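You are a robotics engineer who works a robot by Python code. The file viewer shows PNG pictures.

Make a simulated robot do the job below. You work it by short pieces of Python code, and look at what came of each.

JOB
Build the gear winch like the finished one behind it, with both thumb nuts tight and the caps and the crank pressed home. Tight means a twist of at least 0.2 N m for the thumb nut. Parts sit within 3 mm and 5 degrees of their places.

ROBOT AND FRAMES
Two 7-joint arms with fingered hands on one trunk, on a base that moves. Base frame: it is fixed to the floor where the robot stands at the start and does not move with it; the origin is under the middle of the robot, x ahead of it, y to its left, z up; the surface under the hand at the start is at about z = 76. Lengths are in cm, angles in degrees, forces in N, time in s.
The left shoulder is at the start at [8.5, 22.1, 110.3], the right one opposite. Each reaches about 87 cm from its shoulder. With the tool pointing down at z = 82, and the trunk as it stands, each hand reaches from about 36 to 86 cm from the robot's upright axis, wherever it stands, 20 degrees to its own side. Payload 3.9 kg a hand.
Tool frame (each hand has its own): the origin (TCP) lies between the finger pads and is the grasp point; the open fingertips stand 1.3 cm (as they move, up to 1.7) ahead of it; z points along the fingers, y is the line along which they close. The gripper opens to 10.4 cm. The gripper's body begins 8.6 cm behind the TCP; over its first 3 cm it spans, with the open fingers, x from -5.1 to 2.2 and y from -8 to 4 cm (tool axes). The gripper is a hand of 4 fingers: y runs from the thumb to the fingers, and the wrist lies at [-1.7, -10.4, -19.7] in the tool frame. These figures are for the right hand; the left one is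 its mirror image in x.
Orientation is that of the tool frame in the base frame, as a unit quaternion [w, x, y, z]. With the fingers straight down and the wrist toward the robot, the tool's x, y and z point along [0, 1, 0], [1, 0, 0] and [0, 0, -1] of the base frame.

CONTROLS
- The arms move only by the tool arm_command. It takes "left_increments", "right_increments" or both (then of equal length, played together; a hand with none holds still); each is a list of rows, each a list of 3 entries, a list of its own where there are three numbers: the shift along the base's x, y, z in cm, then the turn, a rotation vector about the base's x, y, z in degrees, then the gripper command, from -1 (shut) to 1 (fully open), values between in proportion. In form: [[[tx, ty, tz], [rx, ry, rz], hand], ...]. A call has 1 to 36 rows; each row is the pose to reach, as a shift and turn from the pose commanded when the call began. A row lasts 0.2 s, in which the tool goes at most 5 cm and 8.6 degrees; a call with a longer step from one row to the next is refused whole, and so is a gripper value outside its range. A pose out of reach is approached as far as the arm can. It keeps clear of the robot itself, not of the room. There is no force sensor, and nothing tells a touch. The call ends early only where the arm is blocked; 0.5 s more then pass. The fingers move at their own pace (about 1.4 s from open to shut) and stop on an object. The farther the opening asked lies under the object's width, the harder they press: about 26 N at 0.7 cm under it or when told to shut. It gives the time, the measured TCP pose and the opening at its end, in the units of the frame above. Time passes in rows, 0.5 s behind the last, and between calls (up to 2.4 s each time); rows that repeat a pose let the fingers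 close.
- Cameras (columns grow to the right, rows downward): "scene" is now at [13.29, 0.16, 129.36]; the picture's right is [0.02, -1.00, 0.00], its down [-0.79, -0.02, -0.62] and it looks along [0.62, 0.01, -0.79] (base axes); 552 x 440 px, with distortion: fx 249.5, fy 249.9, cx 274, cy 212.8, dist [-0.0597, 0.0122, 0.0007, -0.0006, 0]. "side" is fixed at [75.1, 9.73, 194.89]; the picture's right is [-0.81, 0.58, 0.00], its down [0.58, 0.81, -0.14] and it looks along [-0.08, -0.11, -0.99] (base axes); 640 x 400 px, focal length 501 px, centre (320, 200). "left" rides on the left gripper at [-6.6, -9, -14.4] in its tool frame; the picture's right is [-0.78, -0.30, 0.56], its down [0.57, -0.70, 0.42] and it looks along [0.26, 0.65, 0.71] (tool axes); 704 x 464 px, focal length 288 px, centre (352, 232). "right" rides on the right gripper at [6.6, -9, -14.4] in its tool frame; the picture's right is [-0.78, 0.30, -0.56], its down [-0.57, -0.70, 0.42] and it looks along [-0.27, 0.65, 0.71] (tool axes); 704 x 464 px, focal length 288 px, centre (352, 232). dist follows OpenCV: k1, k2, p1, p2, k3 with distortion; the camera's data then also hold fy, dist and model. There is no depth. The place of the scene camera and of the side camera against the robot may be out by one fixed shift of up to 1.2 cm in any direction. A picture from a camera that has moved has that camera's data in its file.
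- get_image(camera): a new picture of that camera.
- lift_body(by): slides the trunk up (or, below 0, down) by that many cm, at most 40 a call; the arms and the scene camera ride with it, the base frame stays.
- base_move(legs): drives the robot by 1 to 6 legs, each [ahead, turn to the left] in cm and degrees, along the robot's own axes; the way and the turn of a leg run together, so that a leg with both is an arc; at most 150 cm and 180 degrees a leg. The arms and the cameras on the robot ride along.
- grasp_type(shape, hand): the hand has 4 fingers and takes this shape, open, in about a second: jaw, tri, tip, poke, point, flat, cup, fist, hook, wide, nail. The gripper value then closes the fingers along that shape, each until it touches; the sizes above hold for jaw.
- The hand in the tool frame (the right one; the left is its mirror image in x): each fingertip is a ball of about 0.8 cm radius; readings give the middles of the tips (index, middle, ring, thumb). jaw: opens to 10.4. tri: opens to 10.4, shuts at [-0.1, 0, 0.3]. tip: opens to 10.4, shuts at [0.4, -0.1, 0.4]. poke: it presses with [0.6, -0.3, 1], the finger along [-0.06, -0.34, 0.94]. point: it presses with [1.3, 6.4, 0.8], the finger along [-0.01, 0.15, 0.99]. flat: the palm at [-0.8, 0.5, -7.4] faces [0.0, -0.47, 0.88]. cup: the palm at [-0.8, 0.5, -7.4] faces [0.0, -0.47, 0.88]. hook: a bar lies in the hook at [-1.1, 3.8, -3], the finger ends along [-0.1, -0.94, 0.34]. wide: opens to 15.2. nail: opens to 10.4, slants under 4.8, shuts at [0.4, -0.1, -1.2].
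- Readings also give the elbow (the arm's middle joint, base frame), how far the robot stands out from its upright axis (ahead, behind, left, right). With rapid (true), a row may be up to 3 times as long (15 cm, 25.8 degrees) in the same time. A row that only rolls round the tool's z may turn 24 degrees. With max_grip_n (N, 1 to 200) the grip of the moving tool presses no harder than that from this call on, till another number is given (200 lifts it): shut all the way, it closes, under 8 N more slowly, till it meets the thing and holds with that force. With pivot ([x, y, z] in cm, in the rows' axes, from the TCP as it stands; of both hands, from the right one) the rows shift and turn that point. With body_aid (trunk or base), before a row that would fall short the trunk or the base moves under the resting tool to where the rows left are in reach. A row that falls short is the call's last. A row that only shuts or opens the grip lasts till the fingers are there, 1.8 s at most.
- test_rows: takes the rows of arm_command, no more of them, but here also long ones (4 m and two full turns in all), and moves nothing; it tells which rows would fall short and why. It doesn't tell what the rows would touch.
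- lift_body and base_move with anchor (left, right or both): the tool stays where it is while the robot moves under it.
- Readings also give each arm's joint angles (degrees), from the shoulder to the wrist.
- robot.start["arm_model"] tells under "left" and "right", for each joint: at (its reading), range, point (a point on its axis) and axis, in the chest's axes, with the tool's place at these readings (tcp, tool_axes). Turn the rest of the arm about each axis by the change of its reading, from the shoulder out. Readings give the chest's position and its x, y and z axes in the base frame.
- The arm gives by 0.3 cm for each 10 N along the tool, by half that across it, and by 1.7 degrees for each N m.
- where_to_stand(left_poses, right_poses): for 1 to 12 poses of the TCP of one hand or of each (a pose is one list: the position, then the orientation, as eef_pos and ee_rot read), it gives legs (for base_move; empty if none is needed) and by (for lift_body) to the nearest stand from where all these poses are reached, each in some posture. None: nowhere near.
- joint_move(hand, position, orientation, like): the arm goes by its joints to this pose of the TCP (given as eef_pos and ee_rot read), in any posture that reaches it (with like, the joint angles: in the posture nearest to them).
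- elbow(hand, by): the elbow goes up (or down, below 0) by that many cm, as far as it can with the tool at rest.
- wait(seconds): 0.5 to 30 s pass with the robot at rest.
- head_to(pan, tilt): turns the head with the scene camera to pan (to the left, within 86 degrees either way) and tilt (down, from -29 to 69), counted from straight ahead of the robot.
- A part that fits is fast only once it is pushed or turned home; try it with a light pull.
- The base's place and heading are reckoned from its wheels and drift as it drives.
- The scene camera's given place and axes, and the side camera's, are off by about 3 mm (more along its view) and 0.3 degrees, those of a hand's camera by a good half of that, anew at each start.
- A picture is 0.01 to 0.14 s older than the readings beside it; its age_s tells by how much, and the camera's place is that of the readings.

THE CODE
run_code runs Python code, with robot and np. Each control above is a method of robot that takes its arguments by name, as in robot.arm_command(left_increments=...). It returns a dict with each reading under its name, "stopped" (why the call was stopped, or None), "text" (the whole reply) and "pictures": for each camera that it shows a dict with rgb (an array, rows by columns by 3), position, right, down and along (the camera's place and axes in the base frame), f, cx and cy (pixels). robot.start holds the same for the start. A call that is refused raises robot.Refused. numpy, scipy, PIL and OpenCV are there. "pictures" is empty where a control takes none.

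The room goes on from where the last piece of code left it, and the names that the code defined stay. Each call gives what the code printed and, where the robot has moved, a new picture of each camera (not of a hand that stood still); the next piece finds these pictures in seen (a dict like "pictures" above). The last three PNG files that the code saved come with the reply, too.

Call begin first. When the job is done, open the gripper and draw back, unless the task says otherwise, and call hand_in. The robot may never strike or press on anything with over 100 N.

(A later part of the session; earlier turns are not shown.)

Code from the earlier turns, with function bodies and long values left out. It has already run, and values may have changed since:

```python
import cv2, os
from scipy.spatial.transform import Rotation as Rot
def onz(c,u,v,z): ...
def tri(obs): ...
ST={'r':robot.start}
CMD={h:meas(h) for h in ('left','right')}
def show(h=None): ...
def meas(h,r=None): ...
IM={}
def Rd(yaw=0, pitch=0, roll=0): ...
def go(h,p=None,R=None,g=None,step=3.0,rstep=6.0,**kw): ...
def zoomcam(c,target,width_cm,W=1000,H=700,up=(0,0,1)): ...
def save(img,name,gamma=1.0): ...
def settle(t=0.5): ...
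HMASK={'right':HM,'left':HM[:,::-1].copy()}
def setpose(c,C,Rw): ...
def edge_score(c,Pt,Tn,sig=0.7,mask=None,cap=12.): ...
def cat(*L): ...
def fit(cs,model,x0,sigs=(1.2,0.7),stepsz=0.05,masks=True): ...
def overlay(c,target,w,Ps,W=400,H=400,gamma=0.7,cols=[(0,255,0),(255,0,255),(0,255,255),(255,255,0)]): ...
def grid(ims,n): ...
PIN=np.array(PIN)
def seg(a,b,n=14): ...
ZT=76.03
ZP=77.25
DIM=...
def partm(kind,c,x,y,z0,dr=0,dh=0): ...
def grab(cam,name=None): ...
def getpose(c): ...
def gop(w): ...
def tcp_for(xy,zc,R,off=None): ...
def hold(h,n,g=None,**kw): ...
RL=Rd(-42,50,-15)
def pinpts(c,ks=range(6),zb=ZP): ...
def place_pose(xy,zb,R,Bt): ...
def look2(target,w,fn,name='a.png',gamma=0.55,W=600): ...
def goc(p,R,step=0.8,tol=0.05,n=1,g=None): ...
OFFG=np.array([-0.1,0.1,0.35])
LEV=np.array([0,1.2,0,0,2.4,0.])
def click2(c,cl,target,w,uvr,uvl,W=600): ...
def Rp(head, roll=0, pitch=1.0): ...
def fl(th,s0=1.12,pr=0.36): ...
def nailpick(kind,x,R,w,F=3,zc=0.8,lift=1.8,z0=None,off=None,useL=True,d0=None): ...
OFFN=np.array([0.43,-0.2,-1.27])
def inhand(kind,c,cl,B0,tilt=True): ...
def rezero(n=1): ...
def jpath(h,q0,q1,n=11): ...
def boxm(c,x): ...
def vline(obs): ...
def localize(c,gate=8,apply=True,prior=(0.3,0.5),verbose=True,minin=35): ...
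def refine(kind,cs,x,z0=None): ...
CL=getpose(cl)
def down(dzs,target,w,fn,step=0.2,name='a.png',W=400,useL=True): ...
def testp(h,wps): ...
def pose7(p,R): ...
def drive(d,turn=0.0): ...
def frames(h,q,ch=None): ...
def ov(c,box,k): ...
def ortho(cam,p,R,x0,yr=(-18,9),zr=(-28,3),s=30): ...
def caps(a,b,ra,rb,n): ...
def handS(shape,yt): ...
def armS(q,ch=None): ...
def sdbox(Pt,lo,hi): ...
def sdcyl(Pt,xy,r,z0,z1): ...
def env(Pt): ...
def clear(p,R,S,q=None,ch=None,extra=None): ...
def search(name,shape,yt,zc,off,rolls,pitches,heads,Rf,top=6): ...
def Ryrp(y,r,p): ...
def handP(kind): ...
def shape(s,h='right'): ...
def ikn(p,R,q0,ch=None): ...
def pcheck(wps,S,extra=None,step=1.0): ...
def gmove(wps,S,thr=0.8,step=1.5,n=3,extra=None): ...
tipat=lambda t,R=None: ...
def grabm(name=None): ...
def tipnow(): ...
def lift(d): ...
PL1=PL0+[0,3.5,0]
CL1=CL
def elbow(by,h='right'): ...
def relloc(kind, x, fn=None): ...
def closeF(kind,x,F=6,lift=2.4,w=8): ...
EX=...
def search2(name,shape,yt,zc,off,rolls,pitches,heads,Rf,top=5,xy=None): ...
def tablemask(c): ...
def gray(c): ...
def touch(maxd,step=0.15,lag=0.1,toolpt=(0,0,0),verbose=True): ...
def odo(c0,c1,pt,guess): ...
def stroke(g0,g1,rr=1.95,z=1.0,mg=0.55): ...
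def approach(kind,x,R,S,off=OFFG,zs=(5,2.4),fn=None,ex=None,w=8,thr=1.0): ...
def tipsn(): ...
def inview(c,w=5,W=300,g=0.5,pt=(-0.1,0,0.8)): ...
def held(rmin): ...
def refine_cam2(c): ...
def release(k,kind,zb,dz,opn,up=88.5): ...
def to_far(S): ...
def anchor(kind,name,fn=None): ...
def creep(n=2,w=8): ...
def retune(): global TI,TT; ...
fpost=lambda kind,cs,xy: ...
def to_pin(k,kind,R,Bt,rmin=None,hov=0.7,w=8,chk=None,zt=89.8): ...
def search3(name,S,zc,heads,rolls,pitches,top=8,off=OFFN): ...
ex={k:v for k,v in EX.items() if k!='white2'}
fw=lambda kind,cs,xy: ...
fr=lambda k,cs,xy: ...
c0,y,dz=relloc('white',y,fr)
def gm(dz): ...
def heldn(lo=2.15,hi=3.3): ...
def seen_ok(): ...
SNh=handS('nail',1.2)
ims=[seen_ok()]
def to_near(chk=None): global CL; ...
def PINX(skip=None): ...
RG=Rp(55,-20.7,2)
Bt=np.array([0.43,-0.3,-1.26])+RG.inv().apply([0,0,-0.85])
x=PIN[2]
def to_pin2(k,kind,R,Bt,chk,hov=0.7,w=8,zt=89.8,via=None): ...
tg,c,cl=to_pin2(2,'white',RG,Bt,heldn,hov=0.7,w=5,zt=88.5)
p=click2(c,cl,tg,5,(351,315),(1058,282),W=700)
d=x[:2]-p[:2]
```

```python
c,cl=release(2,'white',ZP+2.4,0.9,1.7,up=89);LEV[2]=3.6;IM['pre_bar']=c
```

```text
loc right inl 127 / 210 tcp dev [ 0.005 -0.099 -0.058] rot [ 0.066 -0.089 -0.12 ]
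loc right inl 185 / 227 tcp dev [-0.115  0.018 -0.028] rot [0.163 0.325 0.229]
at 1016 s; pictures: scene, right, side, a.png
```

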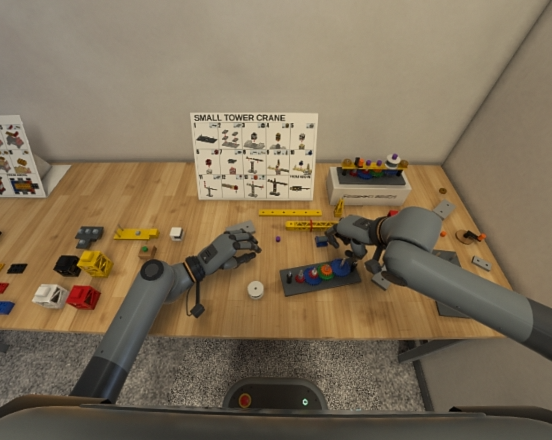

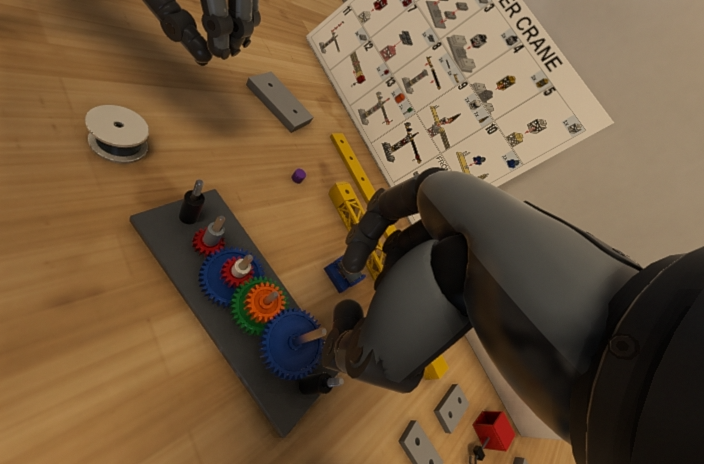

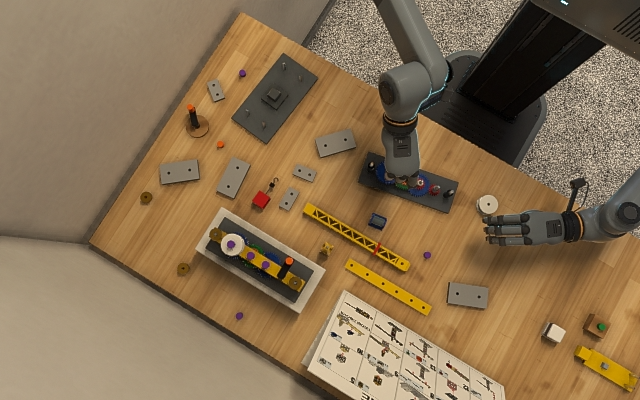

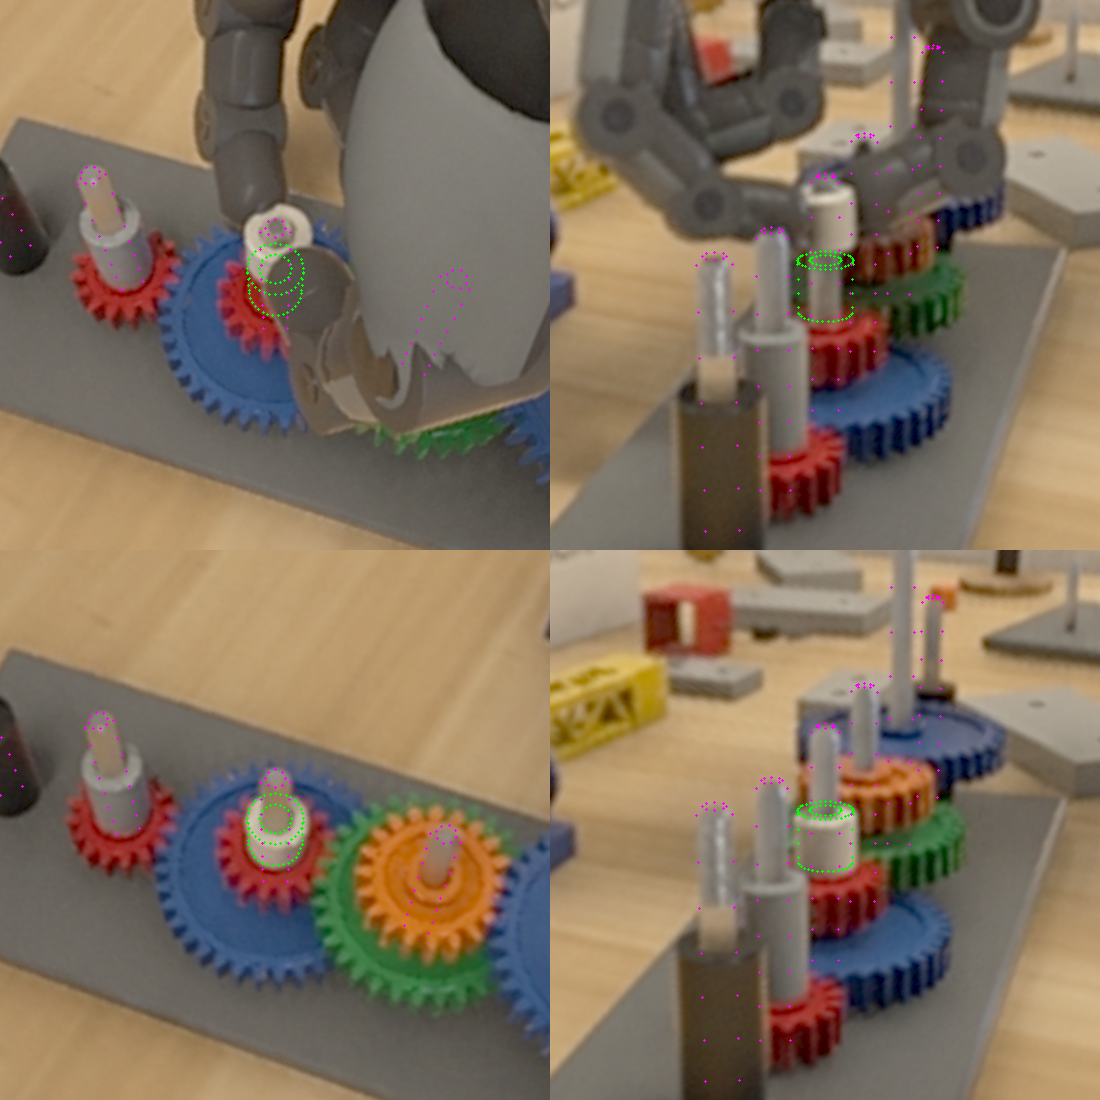

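```python
go('right',[52,-16,94],Rd(20,1));shape('tri');hold('right',1,gop(3.6),max_grip_n=6)
BV=[]
for p,R in(([62,-18,90],Rd(15,0)),([68,-20,89.5],Rd(25,0)),([66,-12,86],Rd(0,0))):
    gmove([(p,R)],handS('tri',2.6),thr=1.5,step=2.5);settle();c=grab('right');localize(c);BV.append(c)
save(grid([overlay(c,[67,-5,ZT+0.8],28,[[[68.6,-5,76.8]]],900,450,0.6) for c in BV],1),'a.png')
```

```text
min clear 4.41 now (np.float64(4.149921283809748), 'tower', np.int64(32))
loc right inl 194 / 251 tcp dev [-0.2   -0.058 -0.097] rot [-0.086  0.516  0.027]
min clear 3.12 now (np.float64(2.938464626169928), 'crank', np.int64(36))
loc right inl 157 / 227 tcp dev [-0.146 -0.034 -0.149] rot [-0.216  0.415 -0.164]
min clear 3.04 now (np.float64(5.525571928331888), 'tower', np.int64(36))
loc right inl 109 / 167 tcp dev [-0.222 -0.125 -0.053] rot [0.173 0.221 0.274]
at 1025 s; pictures: scene, right, side, a.png
```

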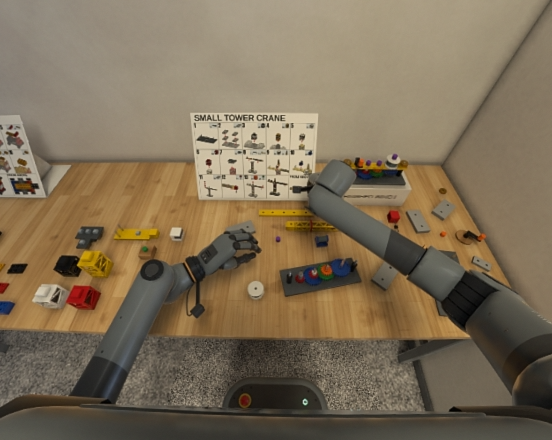

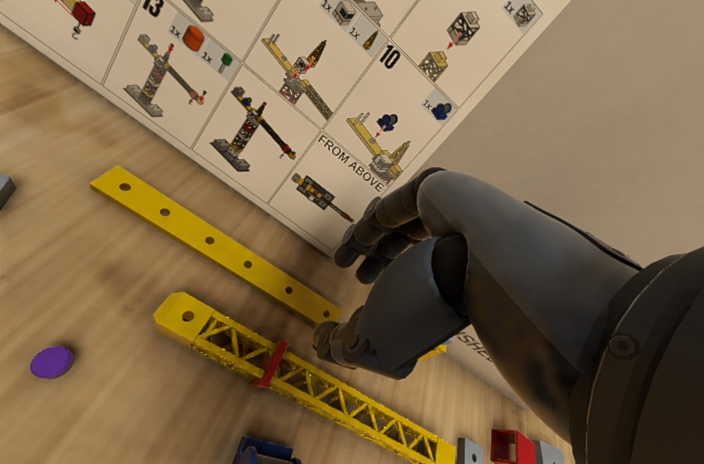

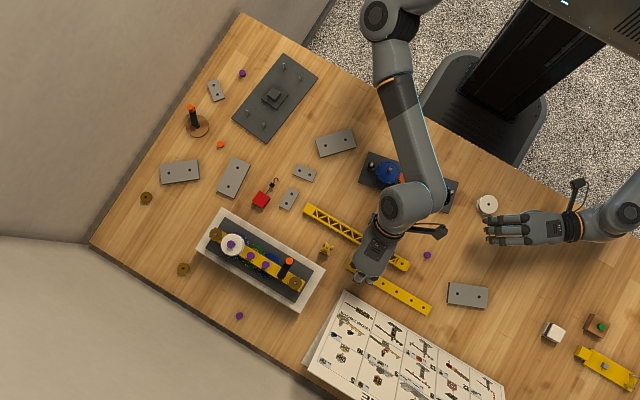

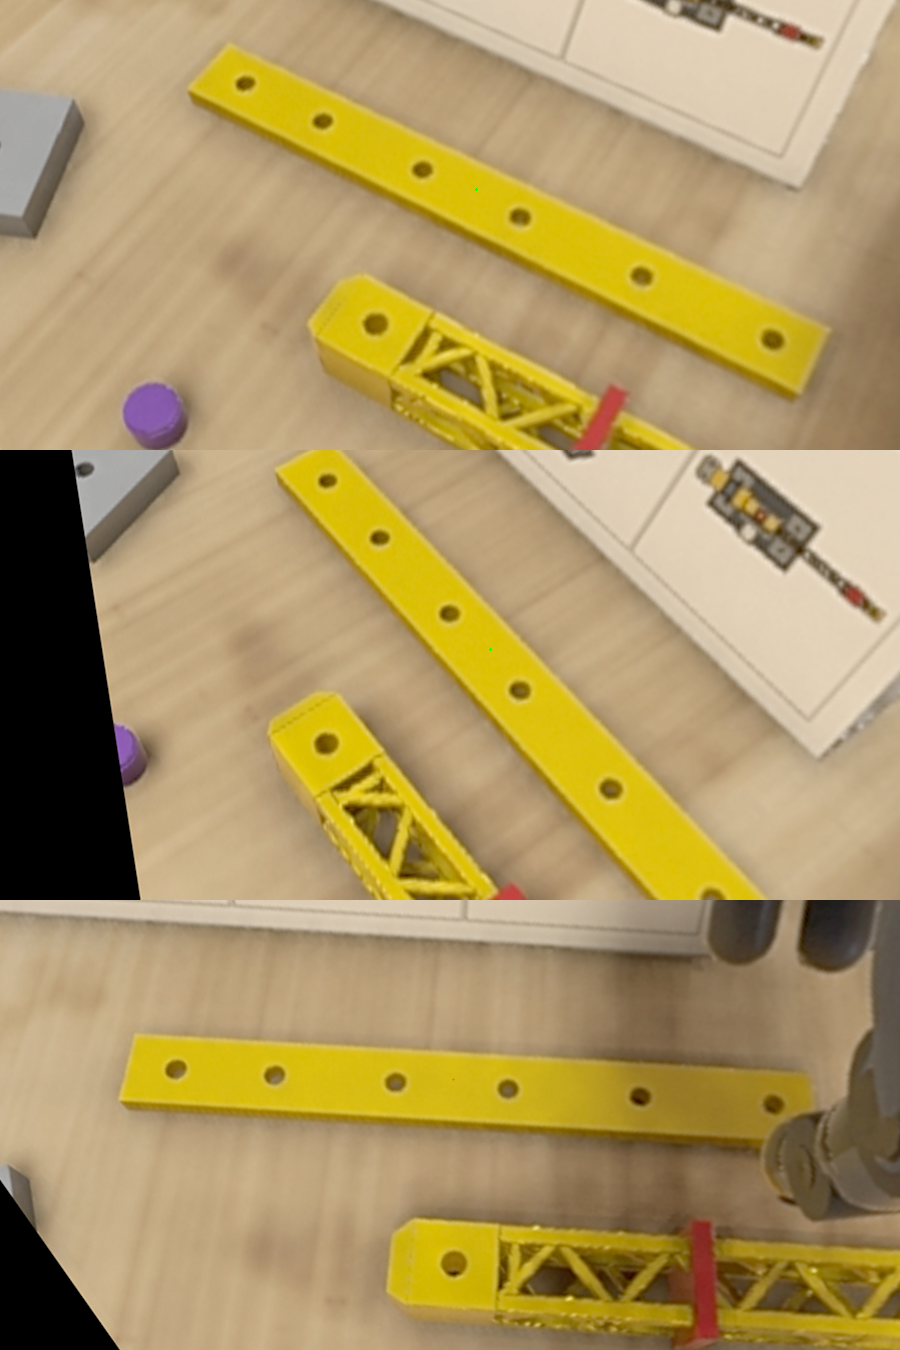

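```python
Z=[zoomcam(c,[67,-5,ZT+0.8],28,900,450) for c in BV]
H=[[(245,83),(327,481),(176,1069)],[(322,121),(379,538),(274,1075)],[(422,169),(449,613),(395,1082)],[(519,216),(519,690),(508,1088)],[(641,275),(610,789),(640,1096)],[(772,340),None,(773,1104)]]
def t3(o): return tri([(Z[i],u[0],u[1]-450*i) for i,u in enumerate(o) if u])
HP=np.array([t3(h)[0] for h in H]);print(HP,np.linalg.norm(np.diff(HP,axis=0),axis=1),np.linalg.norm(np.diff(PIN[:,:2],axis=0),axis=1))
for n,o in dict(c_fl=[(189,91),(275,470),(121,1102)],c_bl=[(231,44),None,(135,1035)],c_br=[(829,328),None,(810,1073)],jibhole=[(375,323),(326,743),(453,1263)],jibc=[(436,313),(383,756),(499,1226)],red=[(627,391),(515,886),(711,1222)]).items(): print(n,t3(o))
print(onz(Z[0],798,391,76.6),onz(Z[0],797,187,ZT))
```

```text
[[ 68.348   3.865  76.899]
 [ 68.347   0.714  76.87 ]
 [ 68.358  -3.158  76.875]
 [ 68.333  -6.739  76.923]
 [ 68.343 -10.903  76.895]
 [ 68.369 -15.088  76.812]] [3.151 3.872 3.581 4.165 4.185] [3.189 3.885 3.589 4.194 4.18 ]
c_fl (array([67.142,  5.373, 76.861]), [array([-0.8, -0.7]), array([-0.5,  1.6]), array([ 0.3, -1.4])])
c_bl (array([69.604,  5.495, 76.728]), [array([-1. ,  0.7]), array([ 0.7, -1.1])])
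c_br (array([ 69.57 , -16.378,  76.8  ]), [array([-0.,  0.]), array([ 0., -0.])])
jibhole (array([62.293, -5.384, 78.426]), [array([0.5, 0.3]), array([-0.5, -0.1]), array([-0.2, -0.3])])
jibc (array([63.43 , -6.618, 78.288]), [array([-1. ,  1.3]), array([ 1.2, -1.7]), array([0.8, 0.4])])
red (array([ 63.608, -12.174,  79.35 ]), [array([-3.8, -3.9]), array([1.6, 4.3]), array([1.1, 0.2])])
[ 67.327 -16.319  76.6  ] [ 74.492 -13.784  76.03 ]
at 1025 s; pictures: none, as the robot has not moved
```

```python
HS=np.r_[0,np.cumsum(np.linalg.norm(np.diff(PIN[:,:2],axis=0),axis=1))];HS=HS-HS[-1]/2;print(HS)
def barm(c,B,hd,tilt=(0,0),L=10.95,Wd=1.2,h=0.8):
    Q=Rot.from_euler('z',hd,degrees=True)*Rot.from_euler('xy',tilt,degrees=True);f=lambda v:np.array(B)+Q.apply(v)
    Ls=[seg(f([s*Wd,L,h]),f([s*Wd,-L,h]),60) for s in(1,-1)]+[seg(f([-Wd,L,0]),f([-Wd,-L,0]),60)]+[seg(f([-Wd,s*L,h]),f([Wd,s*L,h]),8) for s in(1,-1)]
    t=np.linspace(0,2*np.pi,16,endpoint=False)
    for s in HS: Ls.append((f(np.c_[0.34*np.cos(t),-s+0.34*np.sin(t),np.full(16,h)]),Q.apply(np.c_[-np.sin(t),np.cos(t),0*t])))
    return cat(*Ls)
xb=fit(BV,lambda c,x:barm(c,[x[0],x[1],ZT+x[3]],x[2]),[68.35,-5.6,0,0]);print(xb)
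env0=env
def env(Pt):
    o=env0(Pt);o['jib']=np.minimum(sdbox(Pt,[61,-31,70],[63.5,-3.7,78.5]),sdbox(Pt,[60.7,-12.6,70],[63.8,-11.6,79.4]));return o
S=handS('tri',2.45);RG=Rd(xb[2],0.6);x=xb[:2]+[0.15,0]
print([clear(tcp_for(x,ZT+z,RG,OFFG),RG,S) for z in(0.9,2,4)])
gmove([(tcp_for(x,ZT+7,RG,OFFG),RG)],S,thr=1.0,step=2);hold('right',1,gop(3.3))
gmove([(tcp_for(x,ZT+3.5,RG,OFFG),RG)],S,thr=0.5,step=1)
c=goc(tcp_for(x,ZT+3.0,RG,OFFG),RG);show('right')
save(overlay(c,np.r_[x,ZT+1],16,[barm(c,np.r_[xb[:2],ZT],xb[2])[0]],800,600,0.55),'a.png')
```

```text
[-9.518 -6.33  -2.444  1.145  5.339  9.518]
[68.397 -5.567 -0.036 -0.042]
[(np.float64(0.6963697012806664), 'jib', np.int64(7)), (np.float64(1.1613931626826652), 'jib', np.int64(7)), (np.float64(2.0907112384849538), 'jib', np.int64(10))]
min clear 4.34 now (np.float64(4.419358924475063), 'jib', np.int64(10))
min clear 1.86 now (np.float64(2.1436578274898426), 'jib', np.int64(10))
loc right inl 47 / 84 tcp dev [-0.212 -0.052 -0.127] rot [0.129 0.287 0.188]
loc right inl 62 / 103 tcp dev [-0.117 -0.136 -0.103] rot [0.086 0.47  0.151]
right pos [68.954 -5.631 79.28 ] dev [ 0.32  -0.211 -0.213] drot [0.122 0.407 0.322] open 3.37 elbow [37.07, -10.72, 105.63] j [41.7, 14.7, -54.0, 59.9, 11.9, -52.5, 57.6]
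at 1030 s; pictures: scene, right, side, a.png
```

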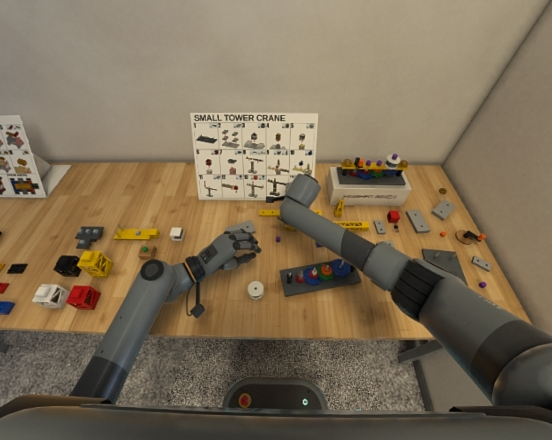

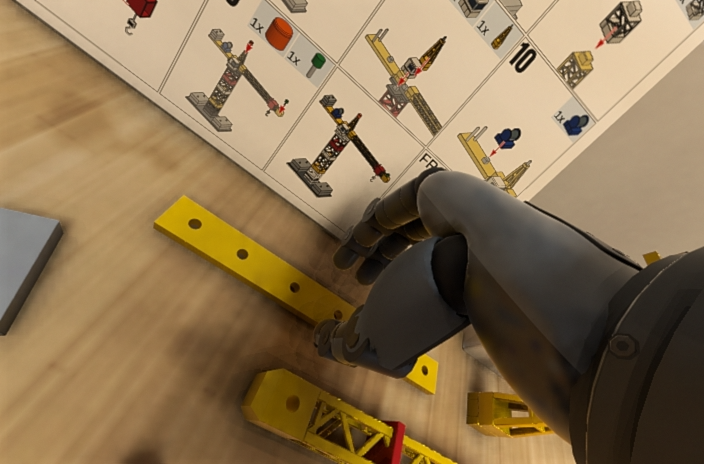

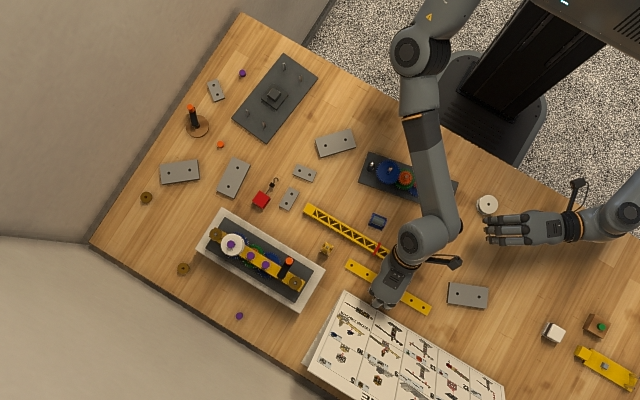

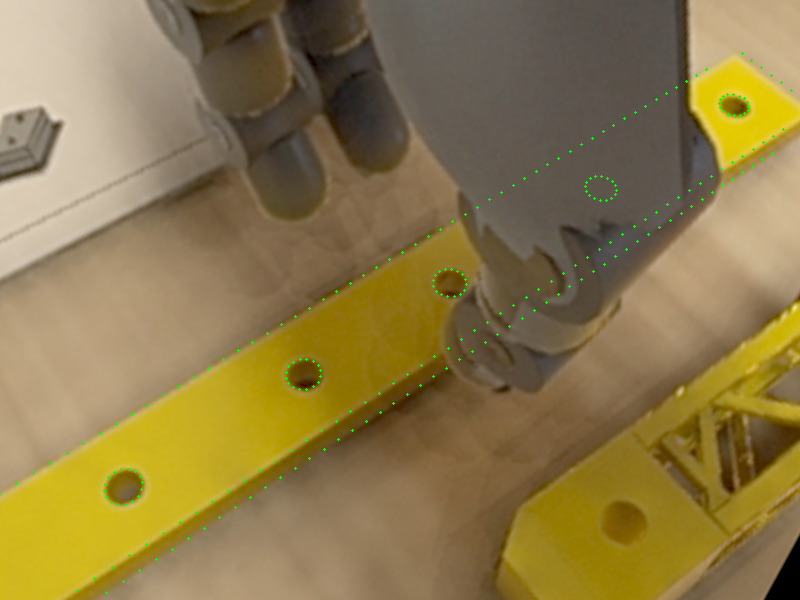

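```python
xx=fit(BV+[c],lambda c,x:barm(c,[x[0],x[1],ZT+x[3]],x[2],L=x[4],Wd=x[5],h=x[6]),[68.38,-5.57,0,0.1,10.85,1.2,0.65]);print(xx)
cl=IM['l1'];save(np.hstack([overlay(c,[67.2,2,ZT+0.4],5,[barm(c,[xx[0],xx[1],ZT+xx[3]],xx[2],L=xx[4],Wd=xx[5],h=xx[6])[0]],500,500,0.55),overlay(IM['f0'],[77.8,-44,90.3],6,[[[77.8,-44,90.3]]],500,500,0.55)]),'b.png')
RG=Rd(xb[2]-0.2,1.0)
go('right',CMD['right'][0]+[0,0,-1.65],RG,step=0.4)
d,lag=touch(0.85,step=0.12);c=grab('right');o=localize(c);p,R=meas('right');print(p+R.apply(ST['r']['right_fingertips']));print(o[0]+o[1].apply(ST['r']['right_fingertips']))
save(overlay(c,np.r_[x,ZT+1],12,[barm(c,np.r_[xb[:2],ZT],xb[2])[0]],700,500,0.55),'a.png')
```

```text
[68.388 -5.569 -0.067  0.108 10.97   1.204  0.646]
cmd 0.12 lag 0.003 [ 0.029 -0.072] [ 0.002 -0.001  0.004] 70 [0. 0. 0.]
cmd 0.24 lag -0.033 [-0.055 -0.002] [-0.005  0.004  0.005] 39 [0. 0. 0.]
cmd 0.36 lag 0.021 [0.007 0.034] [-0.004  0.004  0.003] 49 [0. 0. 0.]
cmd 0.48 lag 0.087 [ 0.035 -0.005] [-0.005  0.003  0.002] 50 [0. 0. 0.]
loc right inl 47 / 85 tcp dev [-0.122 -0.099  0.066] rot [ 0.086  0.544 -0.096]
[[71.307 -4.744 77.012]
 [71.383 -6.724 76.977]
 [68.148 -8.575 82.702]
 [66.415 -5.633 77.019]]
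[[70.89  -4.662 77.069]
 [70.959 -6.643 77.037]
 [67.743 -8.472 82.779]
 [65.995 -5.534 77.099]]
at 1034 s; pictures: scene, right, side, b.png, a.png
```

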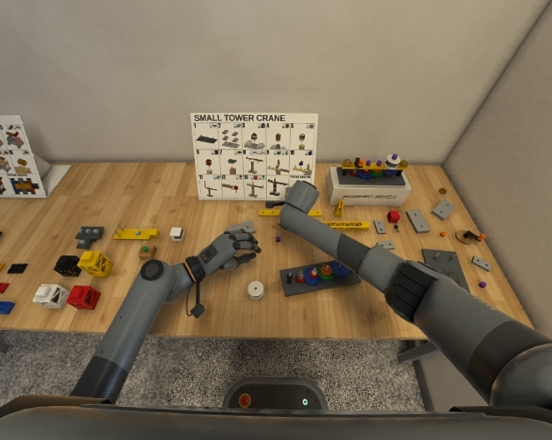

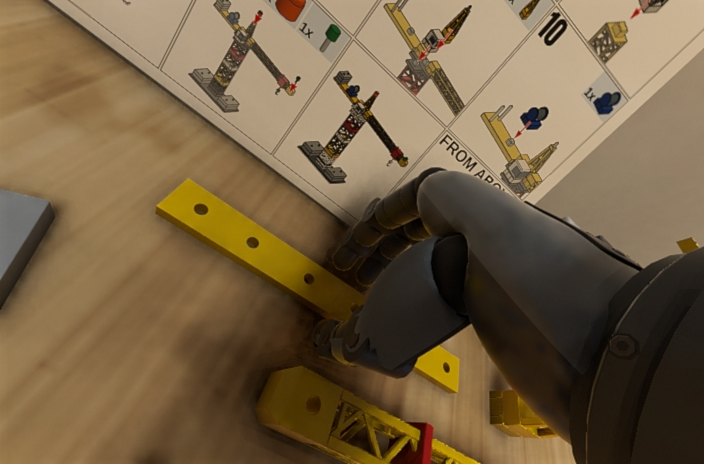

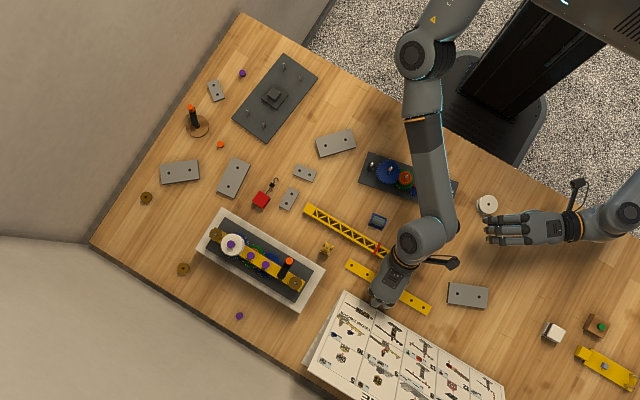

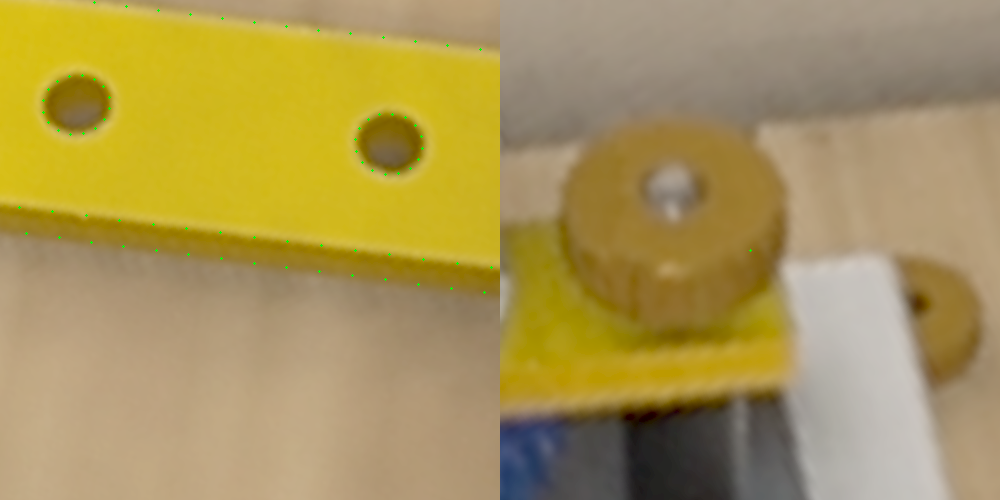

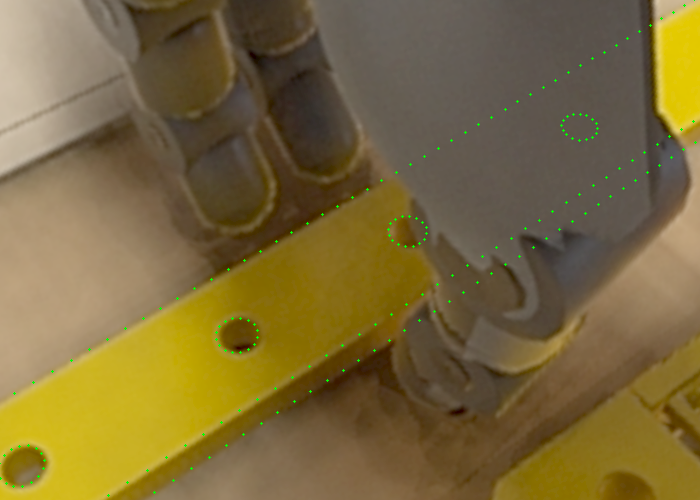

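```python
BH=0.62
def barm(c,B,hd,tilt=(0,0),L=10.95,Wd=1.2,h=BH):
    Q=Rot.from_euler('z',hd,degrees=True)*Rot.from_euler('xy',tilt,degrees=True);f=lambda v:np.array(B)+Q.apply(v)
    Ls=[seg(f([s*Wd,L,h]),f([s*Wd,-L,h]),60) for s in(1,-1)]+[seg(f([-Wd,L,0]),f([-Wd,-L,0]),60)]+[seg(f([-Wd,s*L,h]),f([Wd,s*L,h]),8) for s in(1,-1)]
    t=np.linspace(0,2*np.pi,16,endpoint=False)
    for s in HS: Ls.append((f(np.c_[0.34*np.cos(t),-s+0.34*np.sin(t),np.full(16,h)]),Q.apply(np.c_[-np.sin(t),np.cos(t),0*t])))
    return cat(*Ls)
hold('right',1,-1,max_grip_n=6);r=hold('right',4);print(r['right_opening'],r['right_fingertips'])
V=lambda:inview(grab('right'),14,400,0.55,pt=(2,0,0.8));ims=[V()]
go('right',CMD['right'][0]+[0,0,0.5],step=0.2);print(ST['r']['right_opening'],ST['r']['right_fingertips']);ims.append(V())
settle(3);print(ST['r']['right_opening'],ST['r']['right_fingertips']);ims.append(V())
save(grid(ims,3),'a.png')
```

```text
1.81 [[0.86, 1.46, 0.45], [-1.1, 1.55, 0.43], [-2.94, -0.56, -6.33], [0.01, -2.16, 0.35]]
1.59 [[0.77, 1.26, 0.34], [-1.12, 1.28, 0.26], [-2.97, -0.5, -6.39], [0.05, -1.61, 0.19]]
1.3 [[0.87, 1.23, 0.4], [-1.12, 1.28, 0.26], [-2.97, -0.5, -6.39], [0.05, -1.61, 0.19]]
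at 1040 s; pictures: scene, right, side, a.png
```

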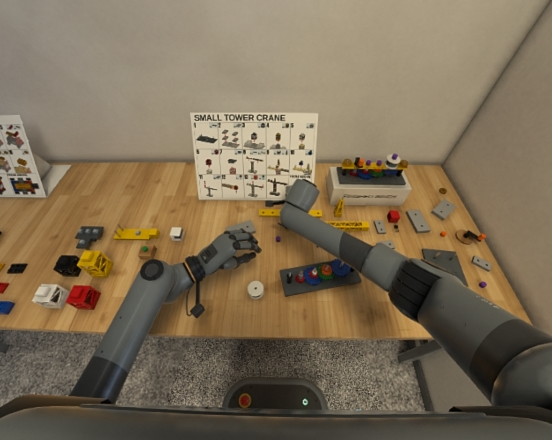

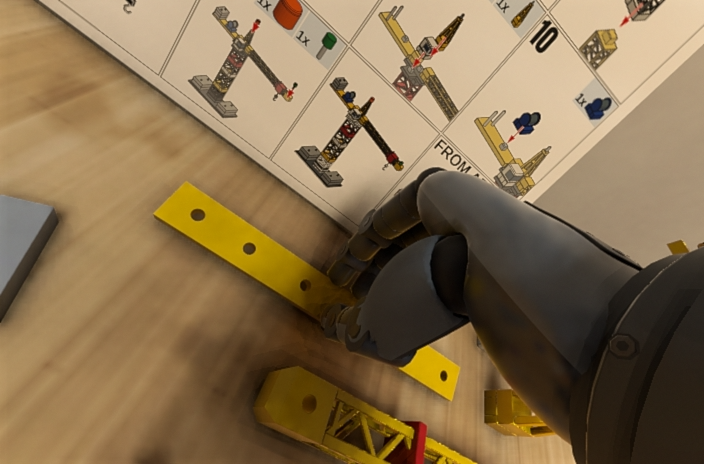

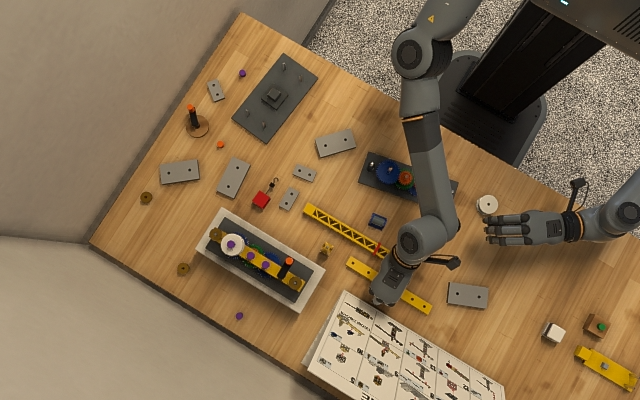

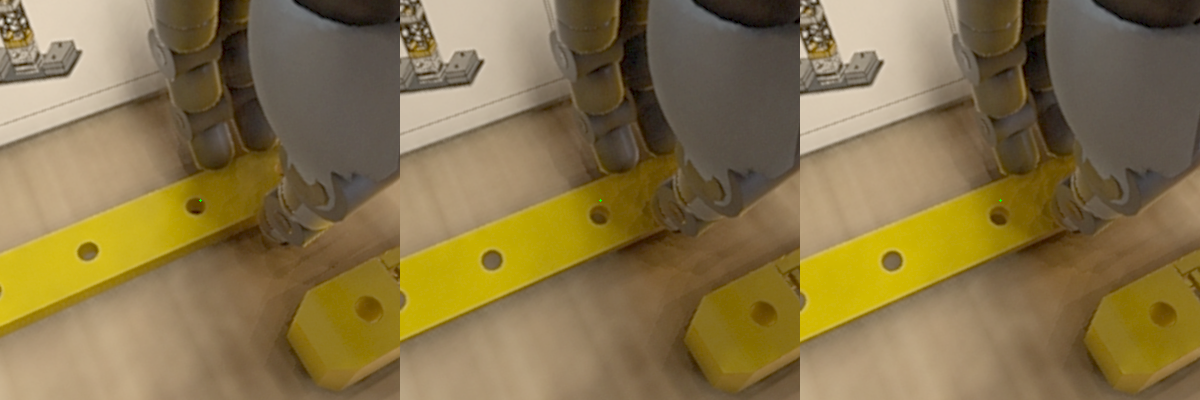

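```python
go('right',CMD['right'][0]+[0,0,-0.15]);hold('right',1,gop(3.3));hold('right',2)
go('right',CMD['right'][0]+[0,0,-0.27],step=0.15);ims=[V()]
hold('right',1,gop(1.7),max_grip_n=3);r=hold('right',4);print(r['right_opening'],r['right_fingertips'])
go('right',CMD['right'][0]+[0,1.5,0],step=0.3);ims.append(V())
go('right',CMD['right'][0]+[0,5,0],step=0.5);ims.append(V());print(ST['r']['right_opening'],ST['r']['right_fingertips'])
hold('right',1,gop(3.3));hold('right',2);go('right',CMD['right'][0]+[-0.5,0,4],step=1);go('right',[65,-4,86],Rd(0,0));settle()
c=grab('right');localize(c)
best=max((edge_score(c,*barm(c,[68.3+da,l,ZT+0.1],hd),sig=1.5,mask=HMASK['right']),da,l,hd) for da in(-0.6,-0.3,0,0.3) for l in np.arange(-6,2,0.25) for hd in(-4,-2,0,2,4))
xb=fit([c],lambda c,x:barm(c,[x[0],x[1],ZT+0.1],x[2]),[68.3+best[1],best[2],best[3]]);print(xb)
ims.append(overlay(c,np.r_[xb[:2],ZT+1],26,[barm(c,np.r_[xb[:2],ZT+0.1],xb[2])[0]],400,400,0.55));save(grid(ims,4),'a.png')
```

```text
2.04 [[0.79, 1.77, 0.41], [-1.11, 1.8, 0.41], [-2.99, -0.57, -5.87], [-0.03, -1.95, 0.26]]
2.04 [[0.79, 1.77, 0.41], [-1.07, 1.68, 0.35], [-2.99, -0.57, -5.87], [-0.03, -1.95, 0.26]]
loc right inl 111 / 147 tcp dev [-0.062 -0.175 -0.094] rot [-0.157  0.317  0.119]
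[68.422  0.836  0.058]
at 1054 s; pictures: scene, right, side, a.png
```

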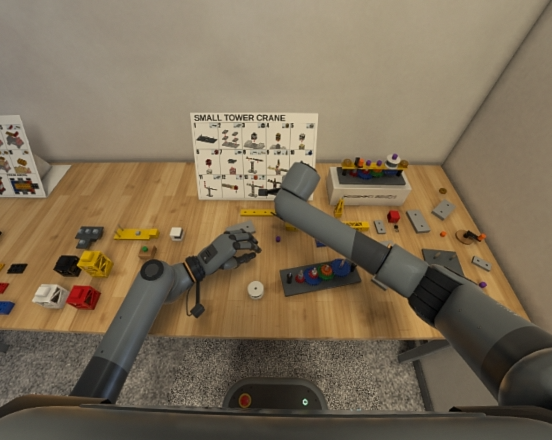

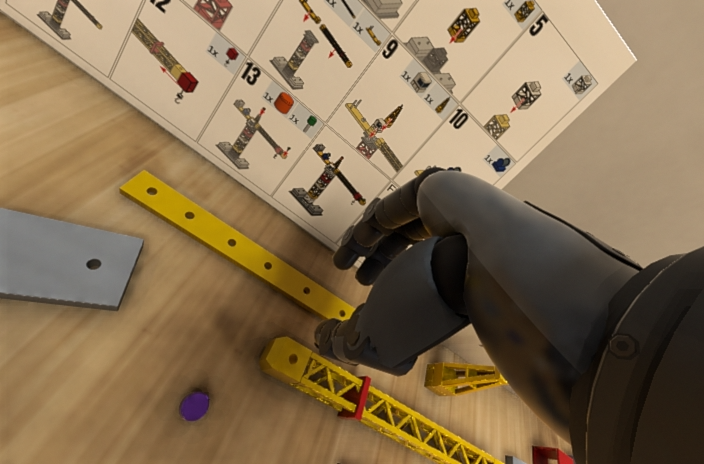

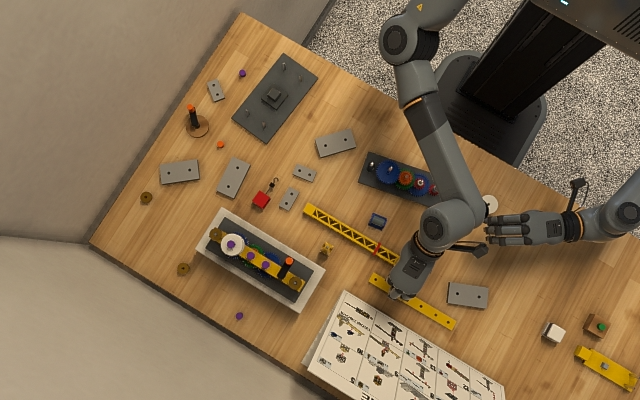

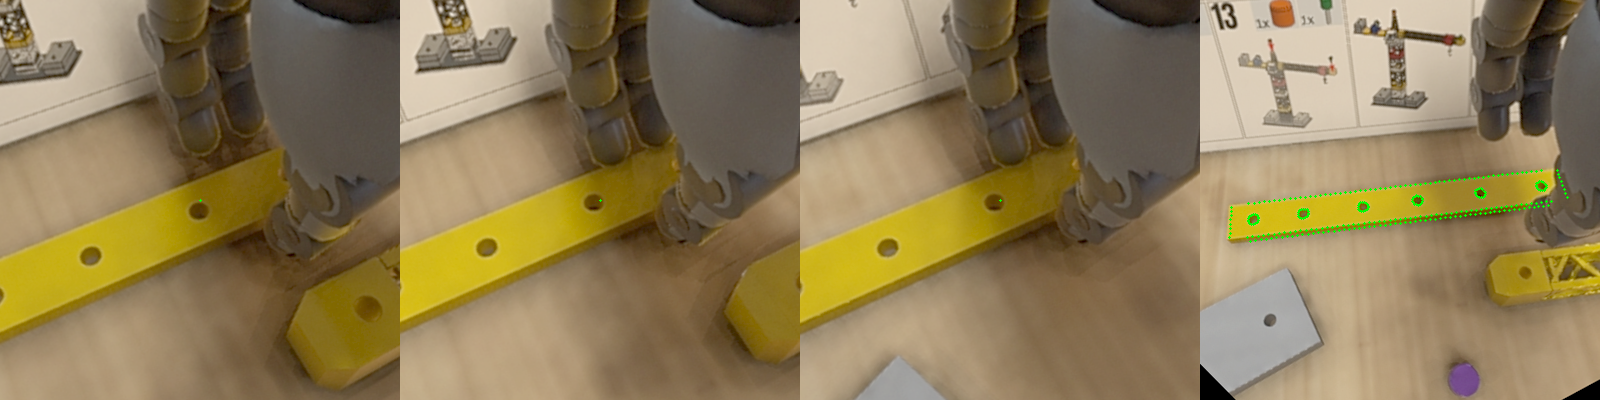

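```python
go('left',CMD['left'][0]+[-2,6,0]);shape('nail');hold('right',1,gop(3.5),max_grip_n=5);r=hold('right',2);t=np.array(r['right_fingertips']);print(t,r['right_opening'])
RG=Rd(-12.5,2.0);OB_=np.array([0.5,-0.15,-1.2]);x=xb[:2].copy();S=handS('nail',2.6)
gmove([(tcp_for(x,ZT+5,RG,OB_),RG)],S,thr=1.0,step=2)
c=goc(tcp_for(x,ZT+2.2,RG,OB_),RG);show('right');y=fit([c],lambda c,x:barm(c,[x[0],x[1],ZT+0.1],x[2]),xb);print(y)
p,R=c.get('true',c['cmd']);print(p+R.apply(ST['r']['right_fingertips']))
save(overlay(c,np.r_[x,ZT+1],16,[barm(c,np.r_[y[:2],ZT+0.1],y[2])[0]],800,600,0.55),'a.png')
```

```text
[[ 0.87  2.49 -1.16]
 [-1.07 -0.49 -4.62]
 [-2.93 -0.73 -5.48]
 [ 0.05 -2.6  -1.32]] 3.56
min clear 3.34 now (np.float64(3.026075488389971), 'sheet', np.int64(19))
loc right inl 46 / 81 tcp dev [-0.113 -0.18  -0.035] rot [-0.003  0.395  0.013]
loc right inl 48 / 84 tcp dev [-0.234 -0.163 -0.048] rot [0.059 0.41  0.026]
right pos [68.797  0.051 76.97 ] dev [ 0.194 -0.418 -0.097] drot [0.116 0.262 0.308] open 3.56 elbow [34.4, -3.29, 106.51] j [47.2, -0.2, -57.8, 39.4, 2.3, -53.3, 77.7]
[68.424  0.826  0.012]
[[70.955  0.625 78.248]
 [67.535 -0.603 81.625]
 [66.876 -2.362 82.479]
 [65.806  0.925 78.267]]
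at 1062 s; pictures: scene, right, left, side, a.png
```

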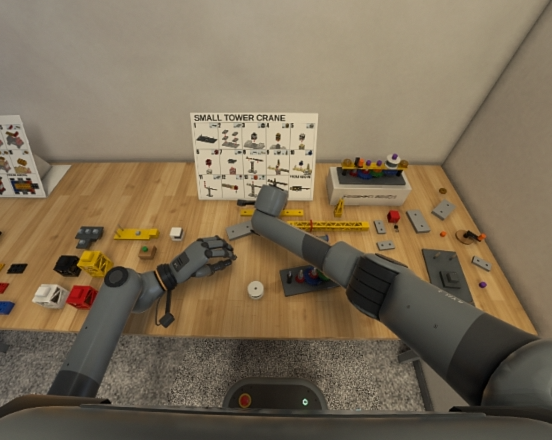

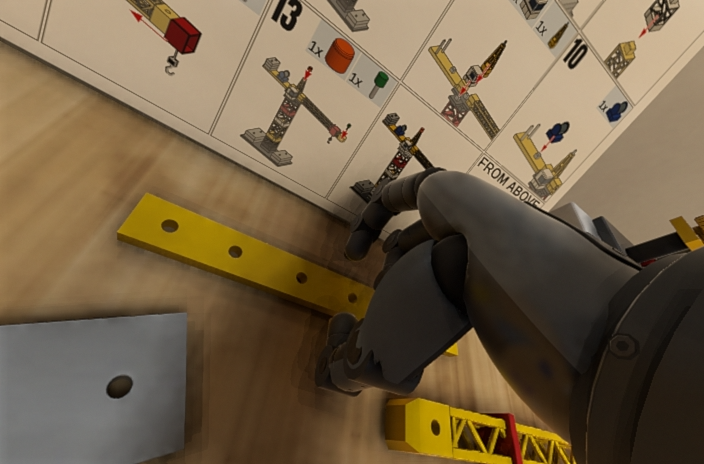

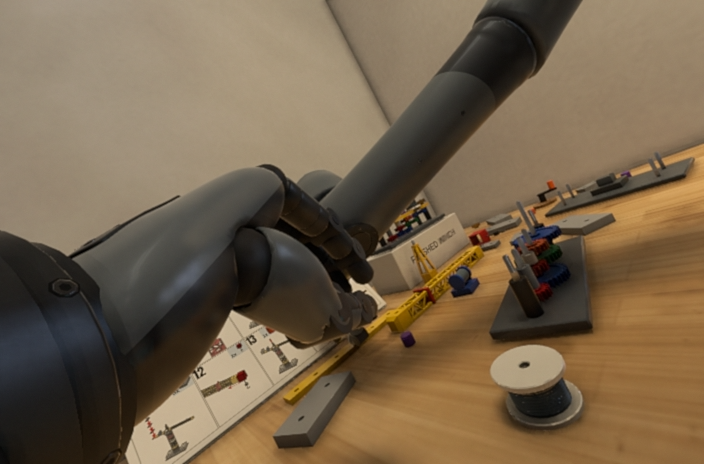

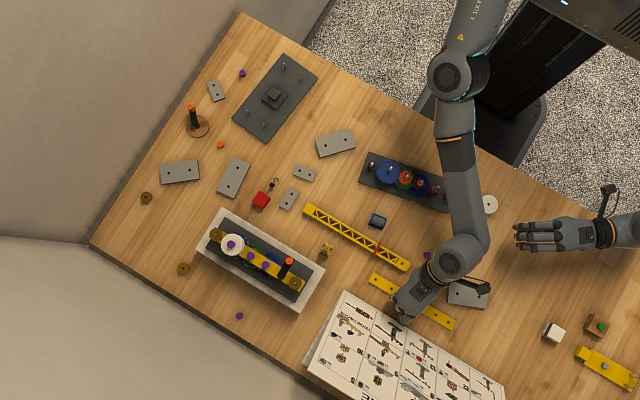

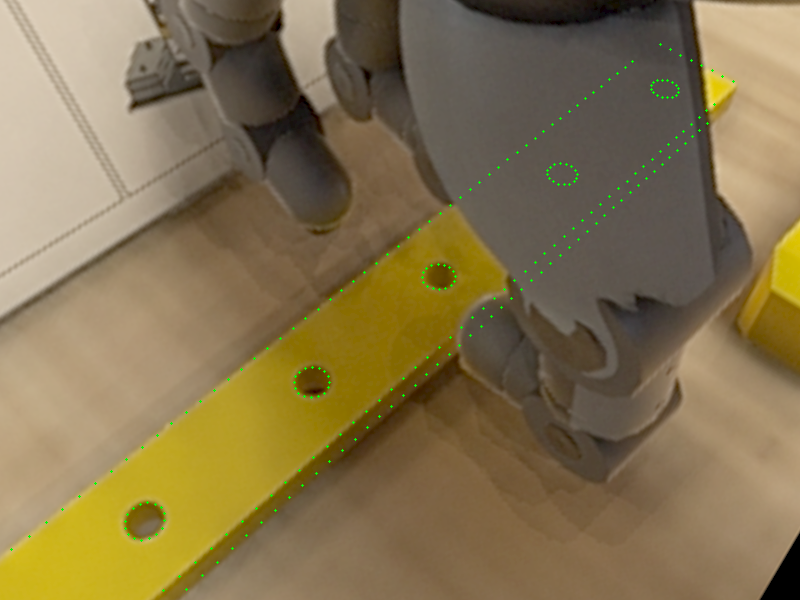

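```python
go('right',CMD['right'][0]+[0.03,0.25,-1.0],step=0.35)
d,lag=touch(0.85,step=0.12,toolpt=OB_);p,R=meas('right');print((p+R.apply(ST['r']['right_fingertips']))[[0,3]])
V=lambda:inview(grab('right'),16,400,0.55,pt=(2,0,-0.8));ims=[V()]
if lag is not None:
    go('right',CMD['right'][0]+[0,0,max(0,lag-0.06)])
    hold('right',1,-1,max_grip_n=5);r=hold('right',4);print(r['right_opening'],r['right_fingertips']);ims.append(V())
    go('right',CMD['right'][0]+[0,0,0.8],step=0.4);print(ST['r']['right_opening'],ST['r']['right_fingertips']);ims.append(V())
    settle(3);print(ST['r']['right_opening'],ST['r']['right_fingertips']);ims.append(V())
save(grid(ims,4),'a.png')
```

```text
cmd 0.12 lag -0.079 [0.006 0.096] [-0.     0.002  0.027] 75 [0. 0. 0.]
cmd 0.24 lag -0.088 [ 0.015 -0.015] [-0.001  0.001  0.019] 60 [0. 0. 0.]
cmd 0.36 lag -0.056 [0.022 0.009] [-0.002  0.004  0.004] 65 [ 0.   0.  -0.1]
cmd 0.48 lag 0.111 [0.043 0.023] [ 0.009 -0.002  0.015] 60 [ 0.    0.   -0.03]
[[71.555  0.77  76.962]
 [66.384  1.005 76.984]]
1.91 [[0.91, 1.65, -1.18], [-1.13, -0.32, -5.51], [-2.94, -0.6, -6.12], [-0.01, -1.86, -1.28]]
1.9 [[0.87, 1.57, -1.06], [-1.13, -0.32, -5.51], [-2.94, -0.6, -6.12], [-0.01, -1.86, -1.28]]
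1.93 [[0.98, 1.66, -1.23], [-1.08, -0.17, -5.62], [-3.03, -0.52, -6.28], [0.22, -2.03, -1.31]]
at 1072 s; pictures: scene, right, side, a.png
```

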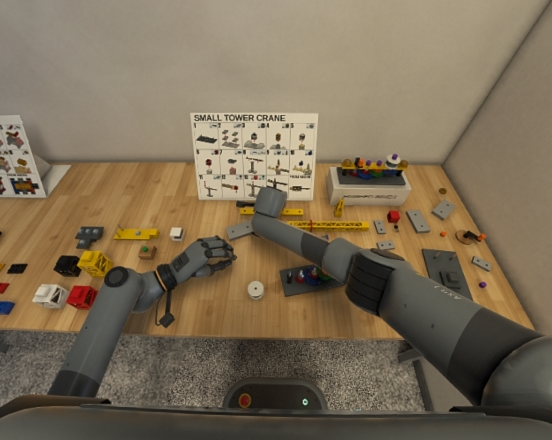

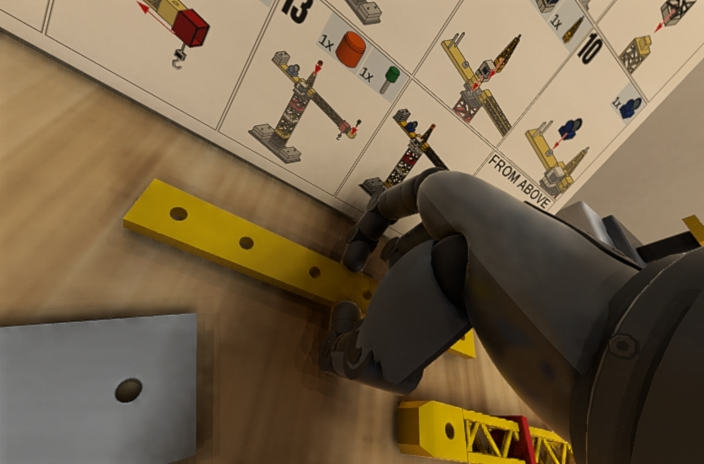

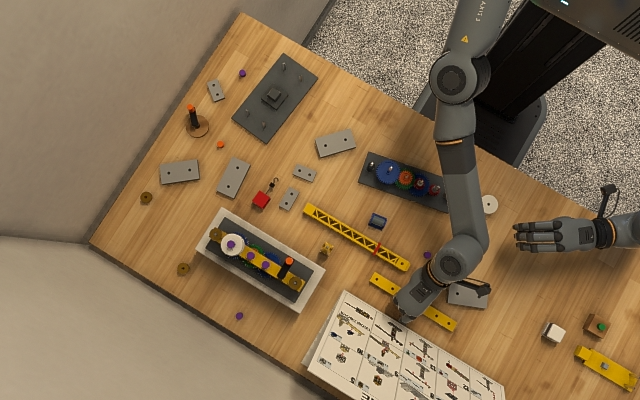

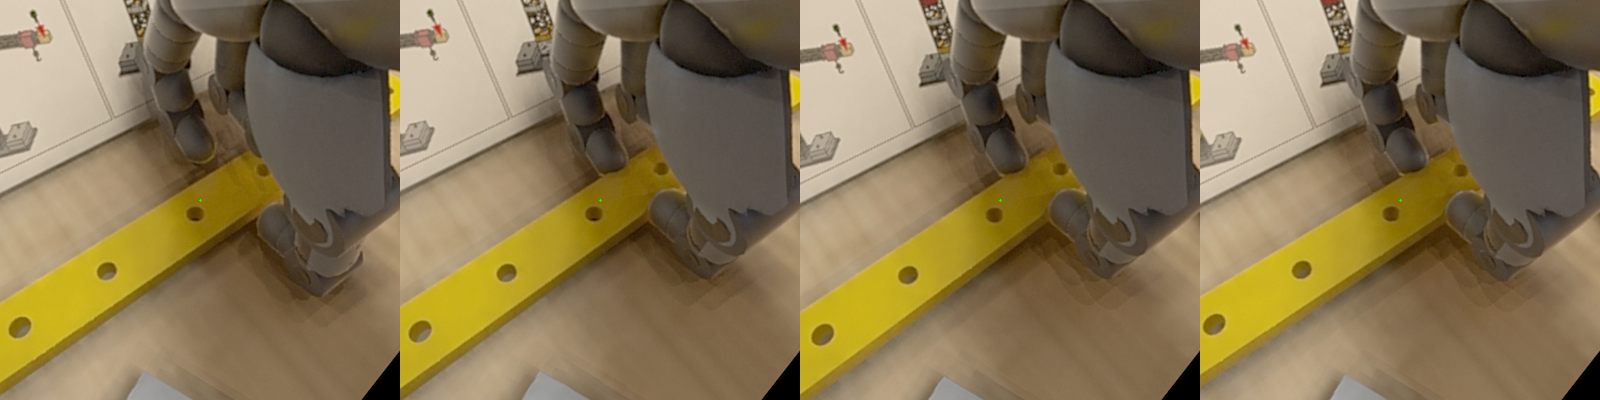

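```python
def holes_px(c,B,hd,tilt,idx=range(6)):
    Q=Rot.from_euler('z',hd,degrees=True)*Rot.from_euler('xy',tilt,degrees=True);return np.array(B)+Q.apply([[0,-HS[i],BH] for i in idx])
HM2=np.full((464,704),255,np.uint8);cv2.fillPoly(HM2,[np.array([(340,272),(345,225),(372,185),(430,160),(704,150),(704,464),(560,464),(470,330),(445,350),(420,398),(318,385),(322,335),(335,297),(362,300),(374,285),(368,272)])],0)
def barfit(c,x0,cl=None,sig=(2.0,1.2,0.7)):
    c['mask']=HM2;cs=[c]+([cl] if cl is not None else [])
    return fit(cs,lambda c,x:barm(c,x[:3],x[3],x[4:6]),x0,sigs=sig,stepsz=0.15)
ims=[];xB=np.array([68.42,0.83,ZT+0.9,0,0,0])
for i in range(4):
    c=grab('right');localize(c,verbose=False)
    best=max((edge_score(c,*barm(c,xB[:3],xB[3]+dh,(xB[4]+dt,xB[5])),sig=1.5,mask=HM2),dh,dt) for dh in np.arange(-4,4.1,0.7) for dt in np.arange(-4,4.1,1))
    xB[3]+=best[1];xB[4]+=best[2];xB=barfit(c,xB);print(xB,ST['r']['right_opening'],np.array(ST['r']['right_fingertips'])[[0,3]].tolist())
    ims.append(overlay(c,xB[:3]+[0,2,0],22,[barm(c,xB[:3],xB[3],xB[4:6])[0]],600,400,0.55));settle(3);hold('right',1)
save(grid(ims,2),'a.png')
```

```text
[68.228  0.934 77.098 -2.269 -2.539  0.207] 1.93 [[0.98, 1.66, -1.23], [0.22, -2.03, -1.31]]
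[68.208  0.92  77.108 -1.443 -2.435  1.829] 1.98 [[0.98, 1.66, -1.23], [0.11, -1.91, -1.26]]
[68.241  0.846 77.003  1.508 -1.836  1.526] 1.97 [[0.98, 1.66, -1.23], [-0.01, -1.9, -1.27]]
[68.2    0.907 77.073 -1.608 -2.471  1.177] 1.97 [[0.98, 1.66, -1.23], [0.12, -1.98, -1.35]]
at 1085 s; pictures: scene, side, a.png
```

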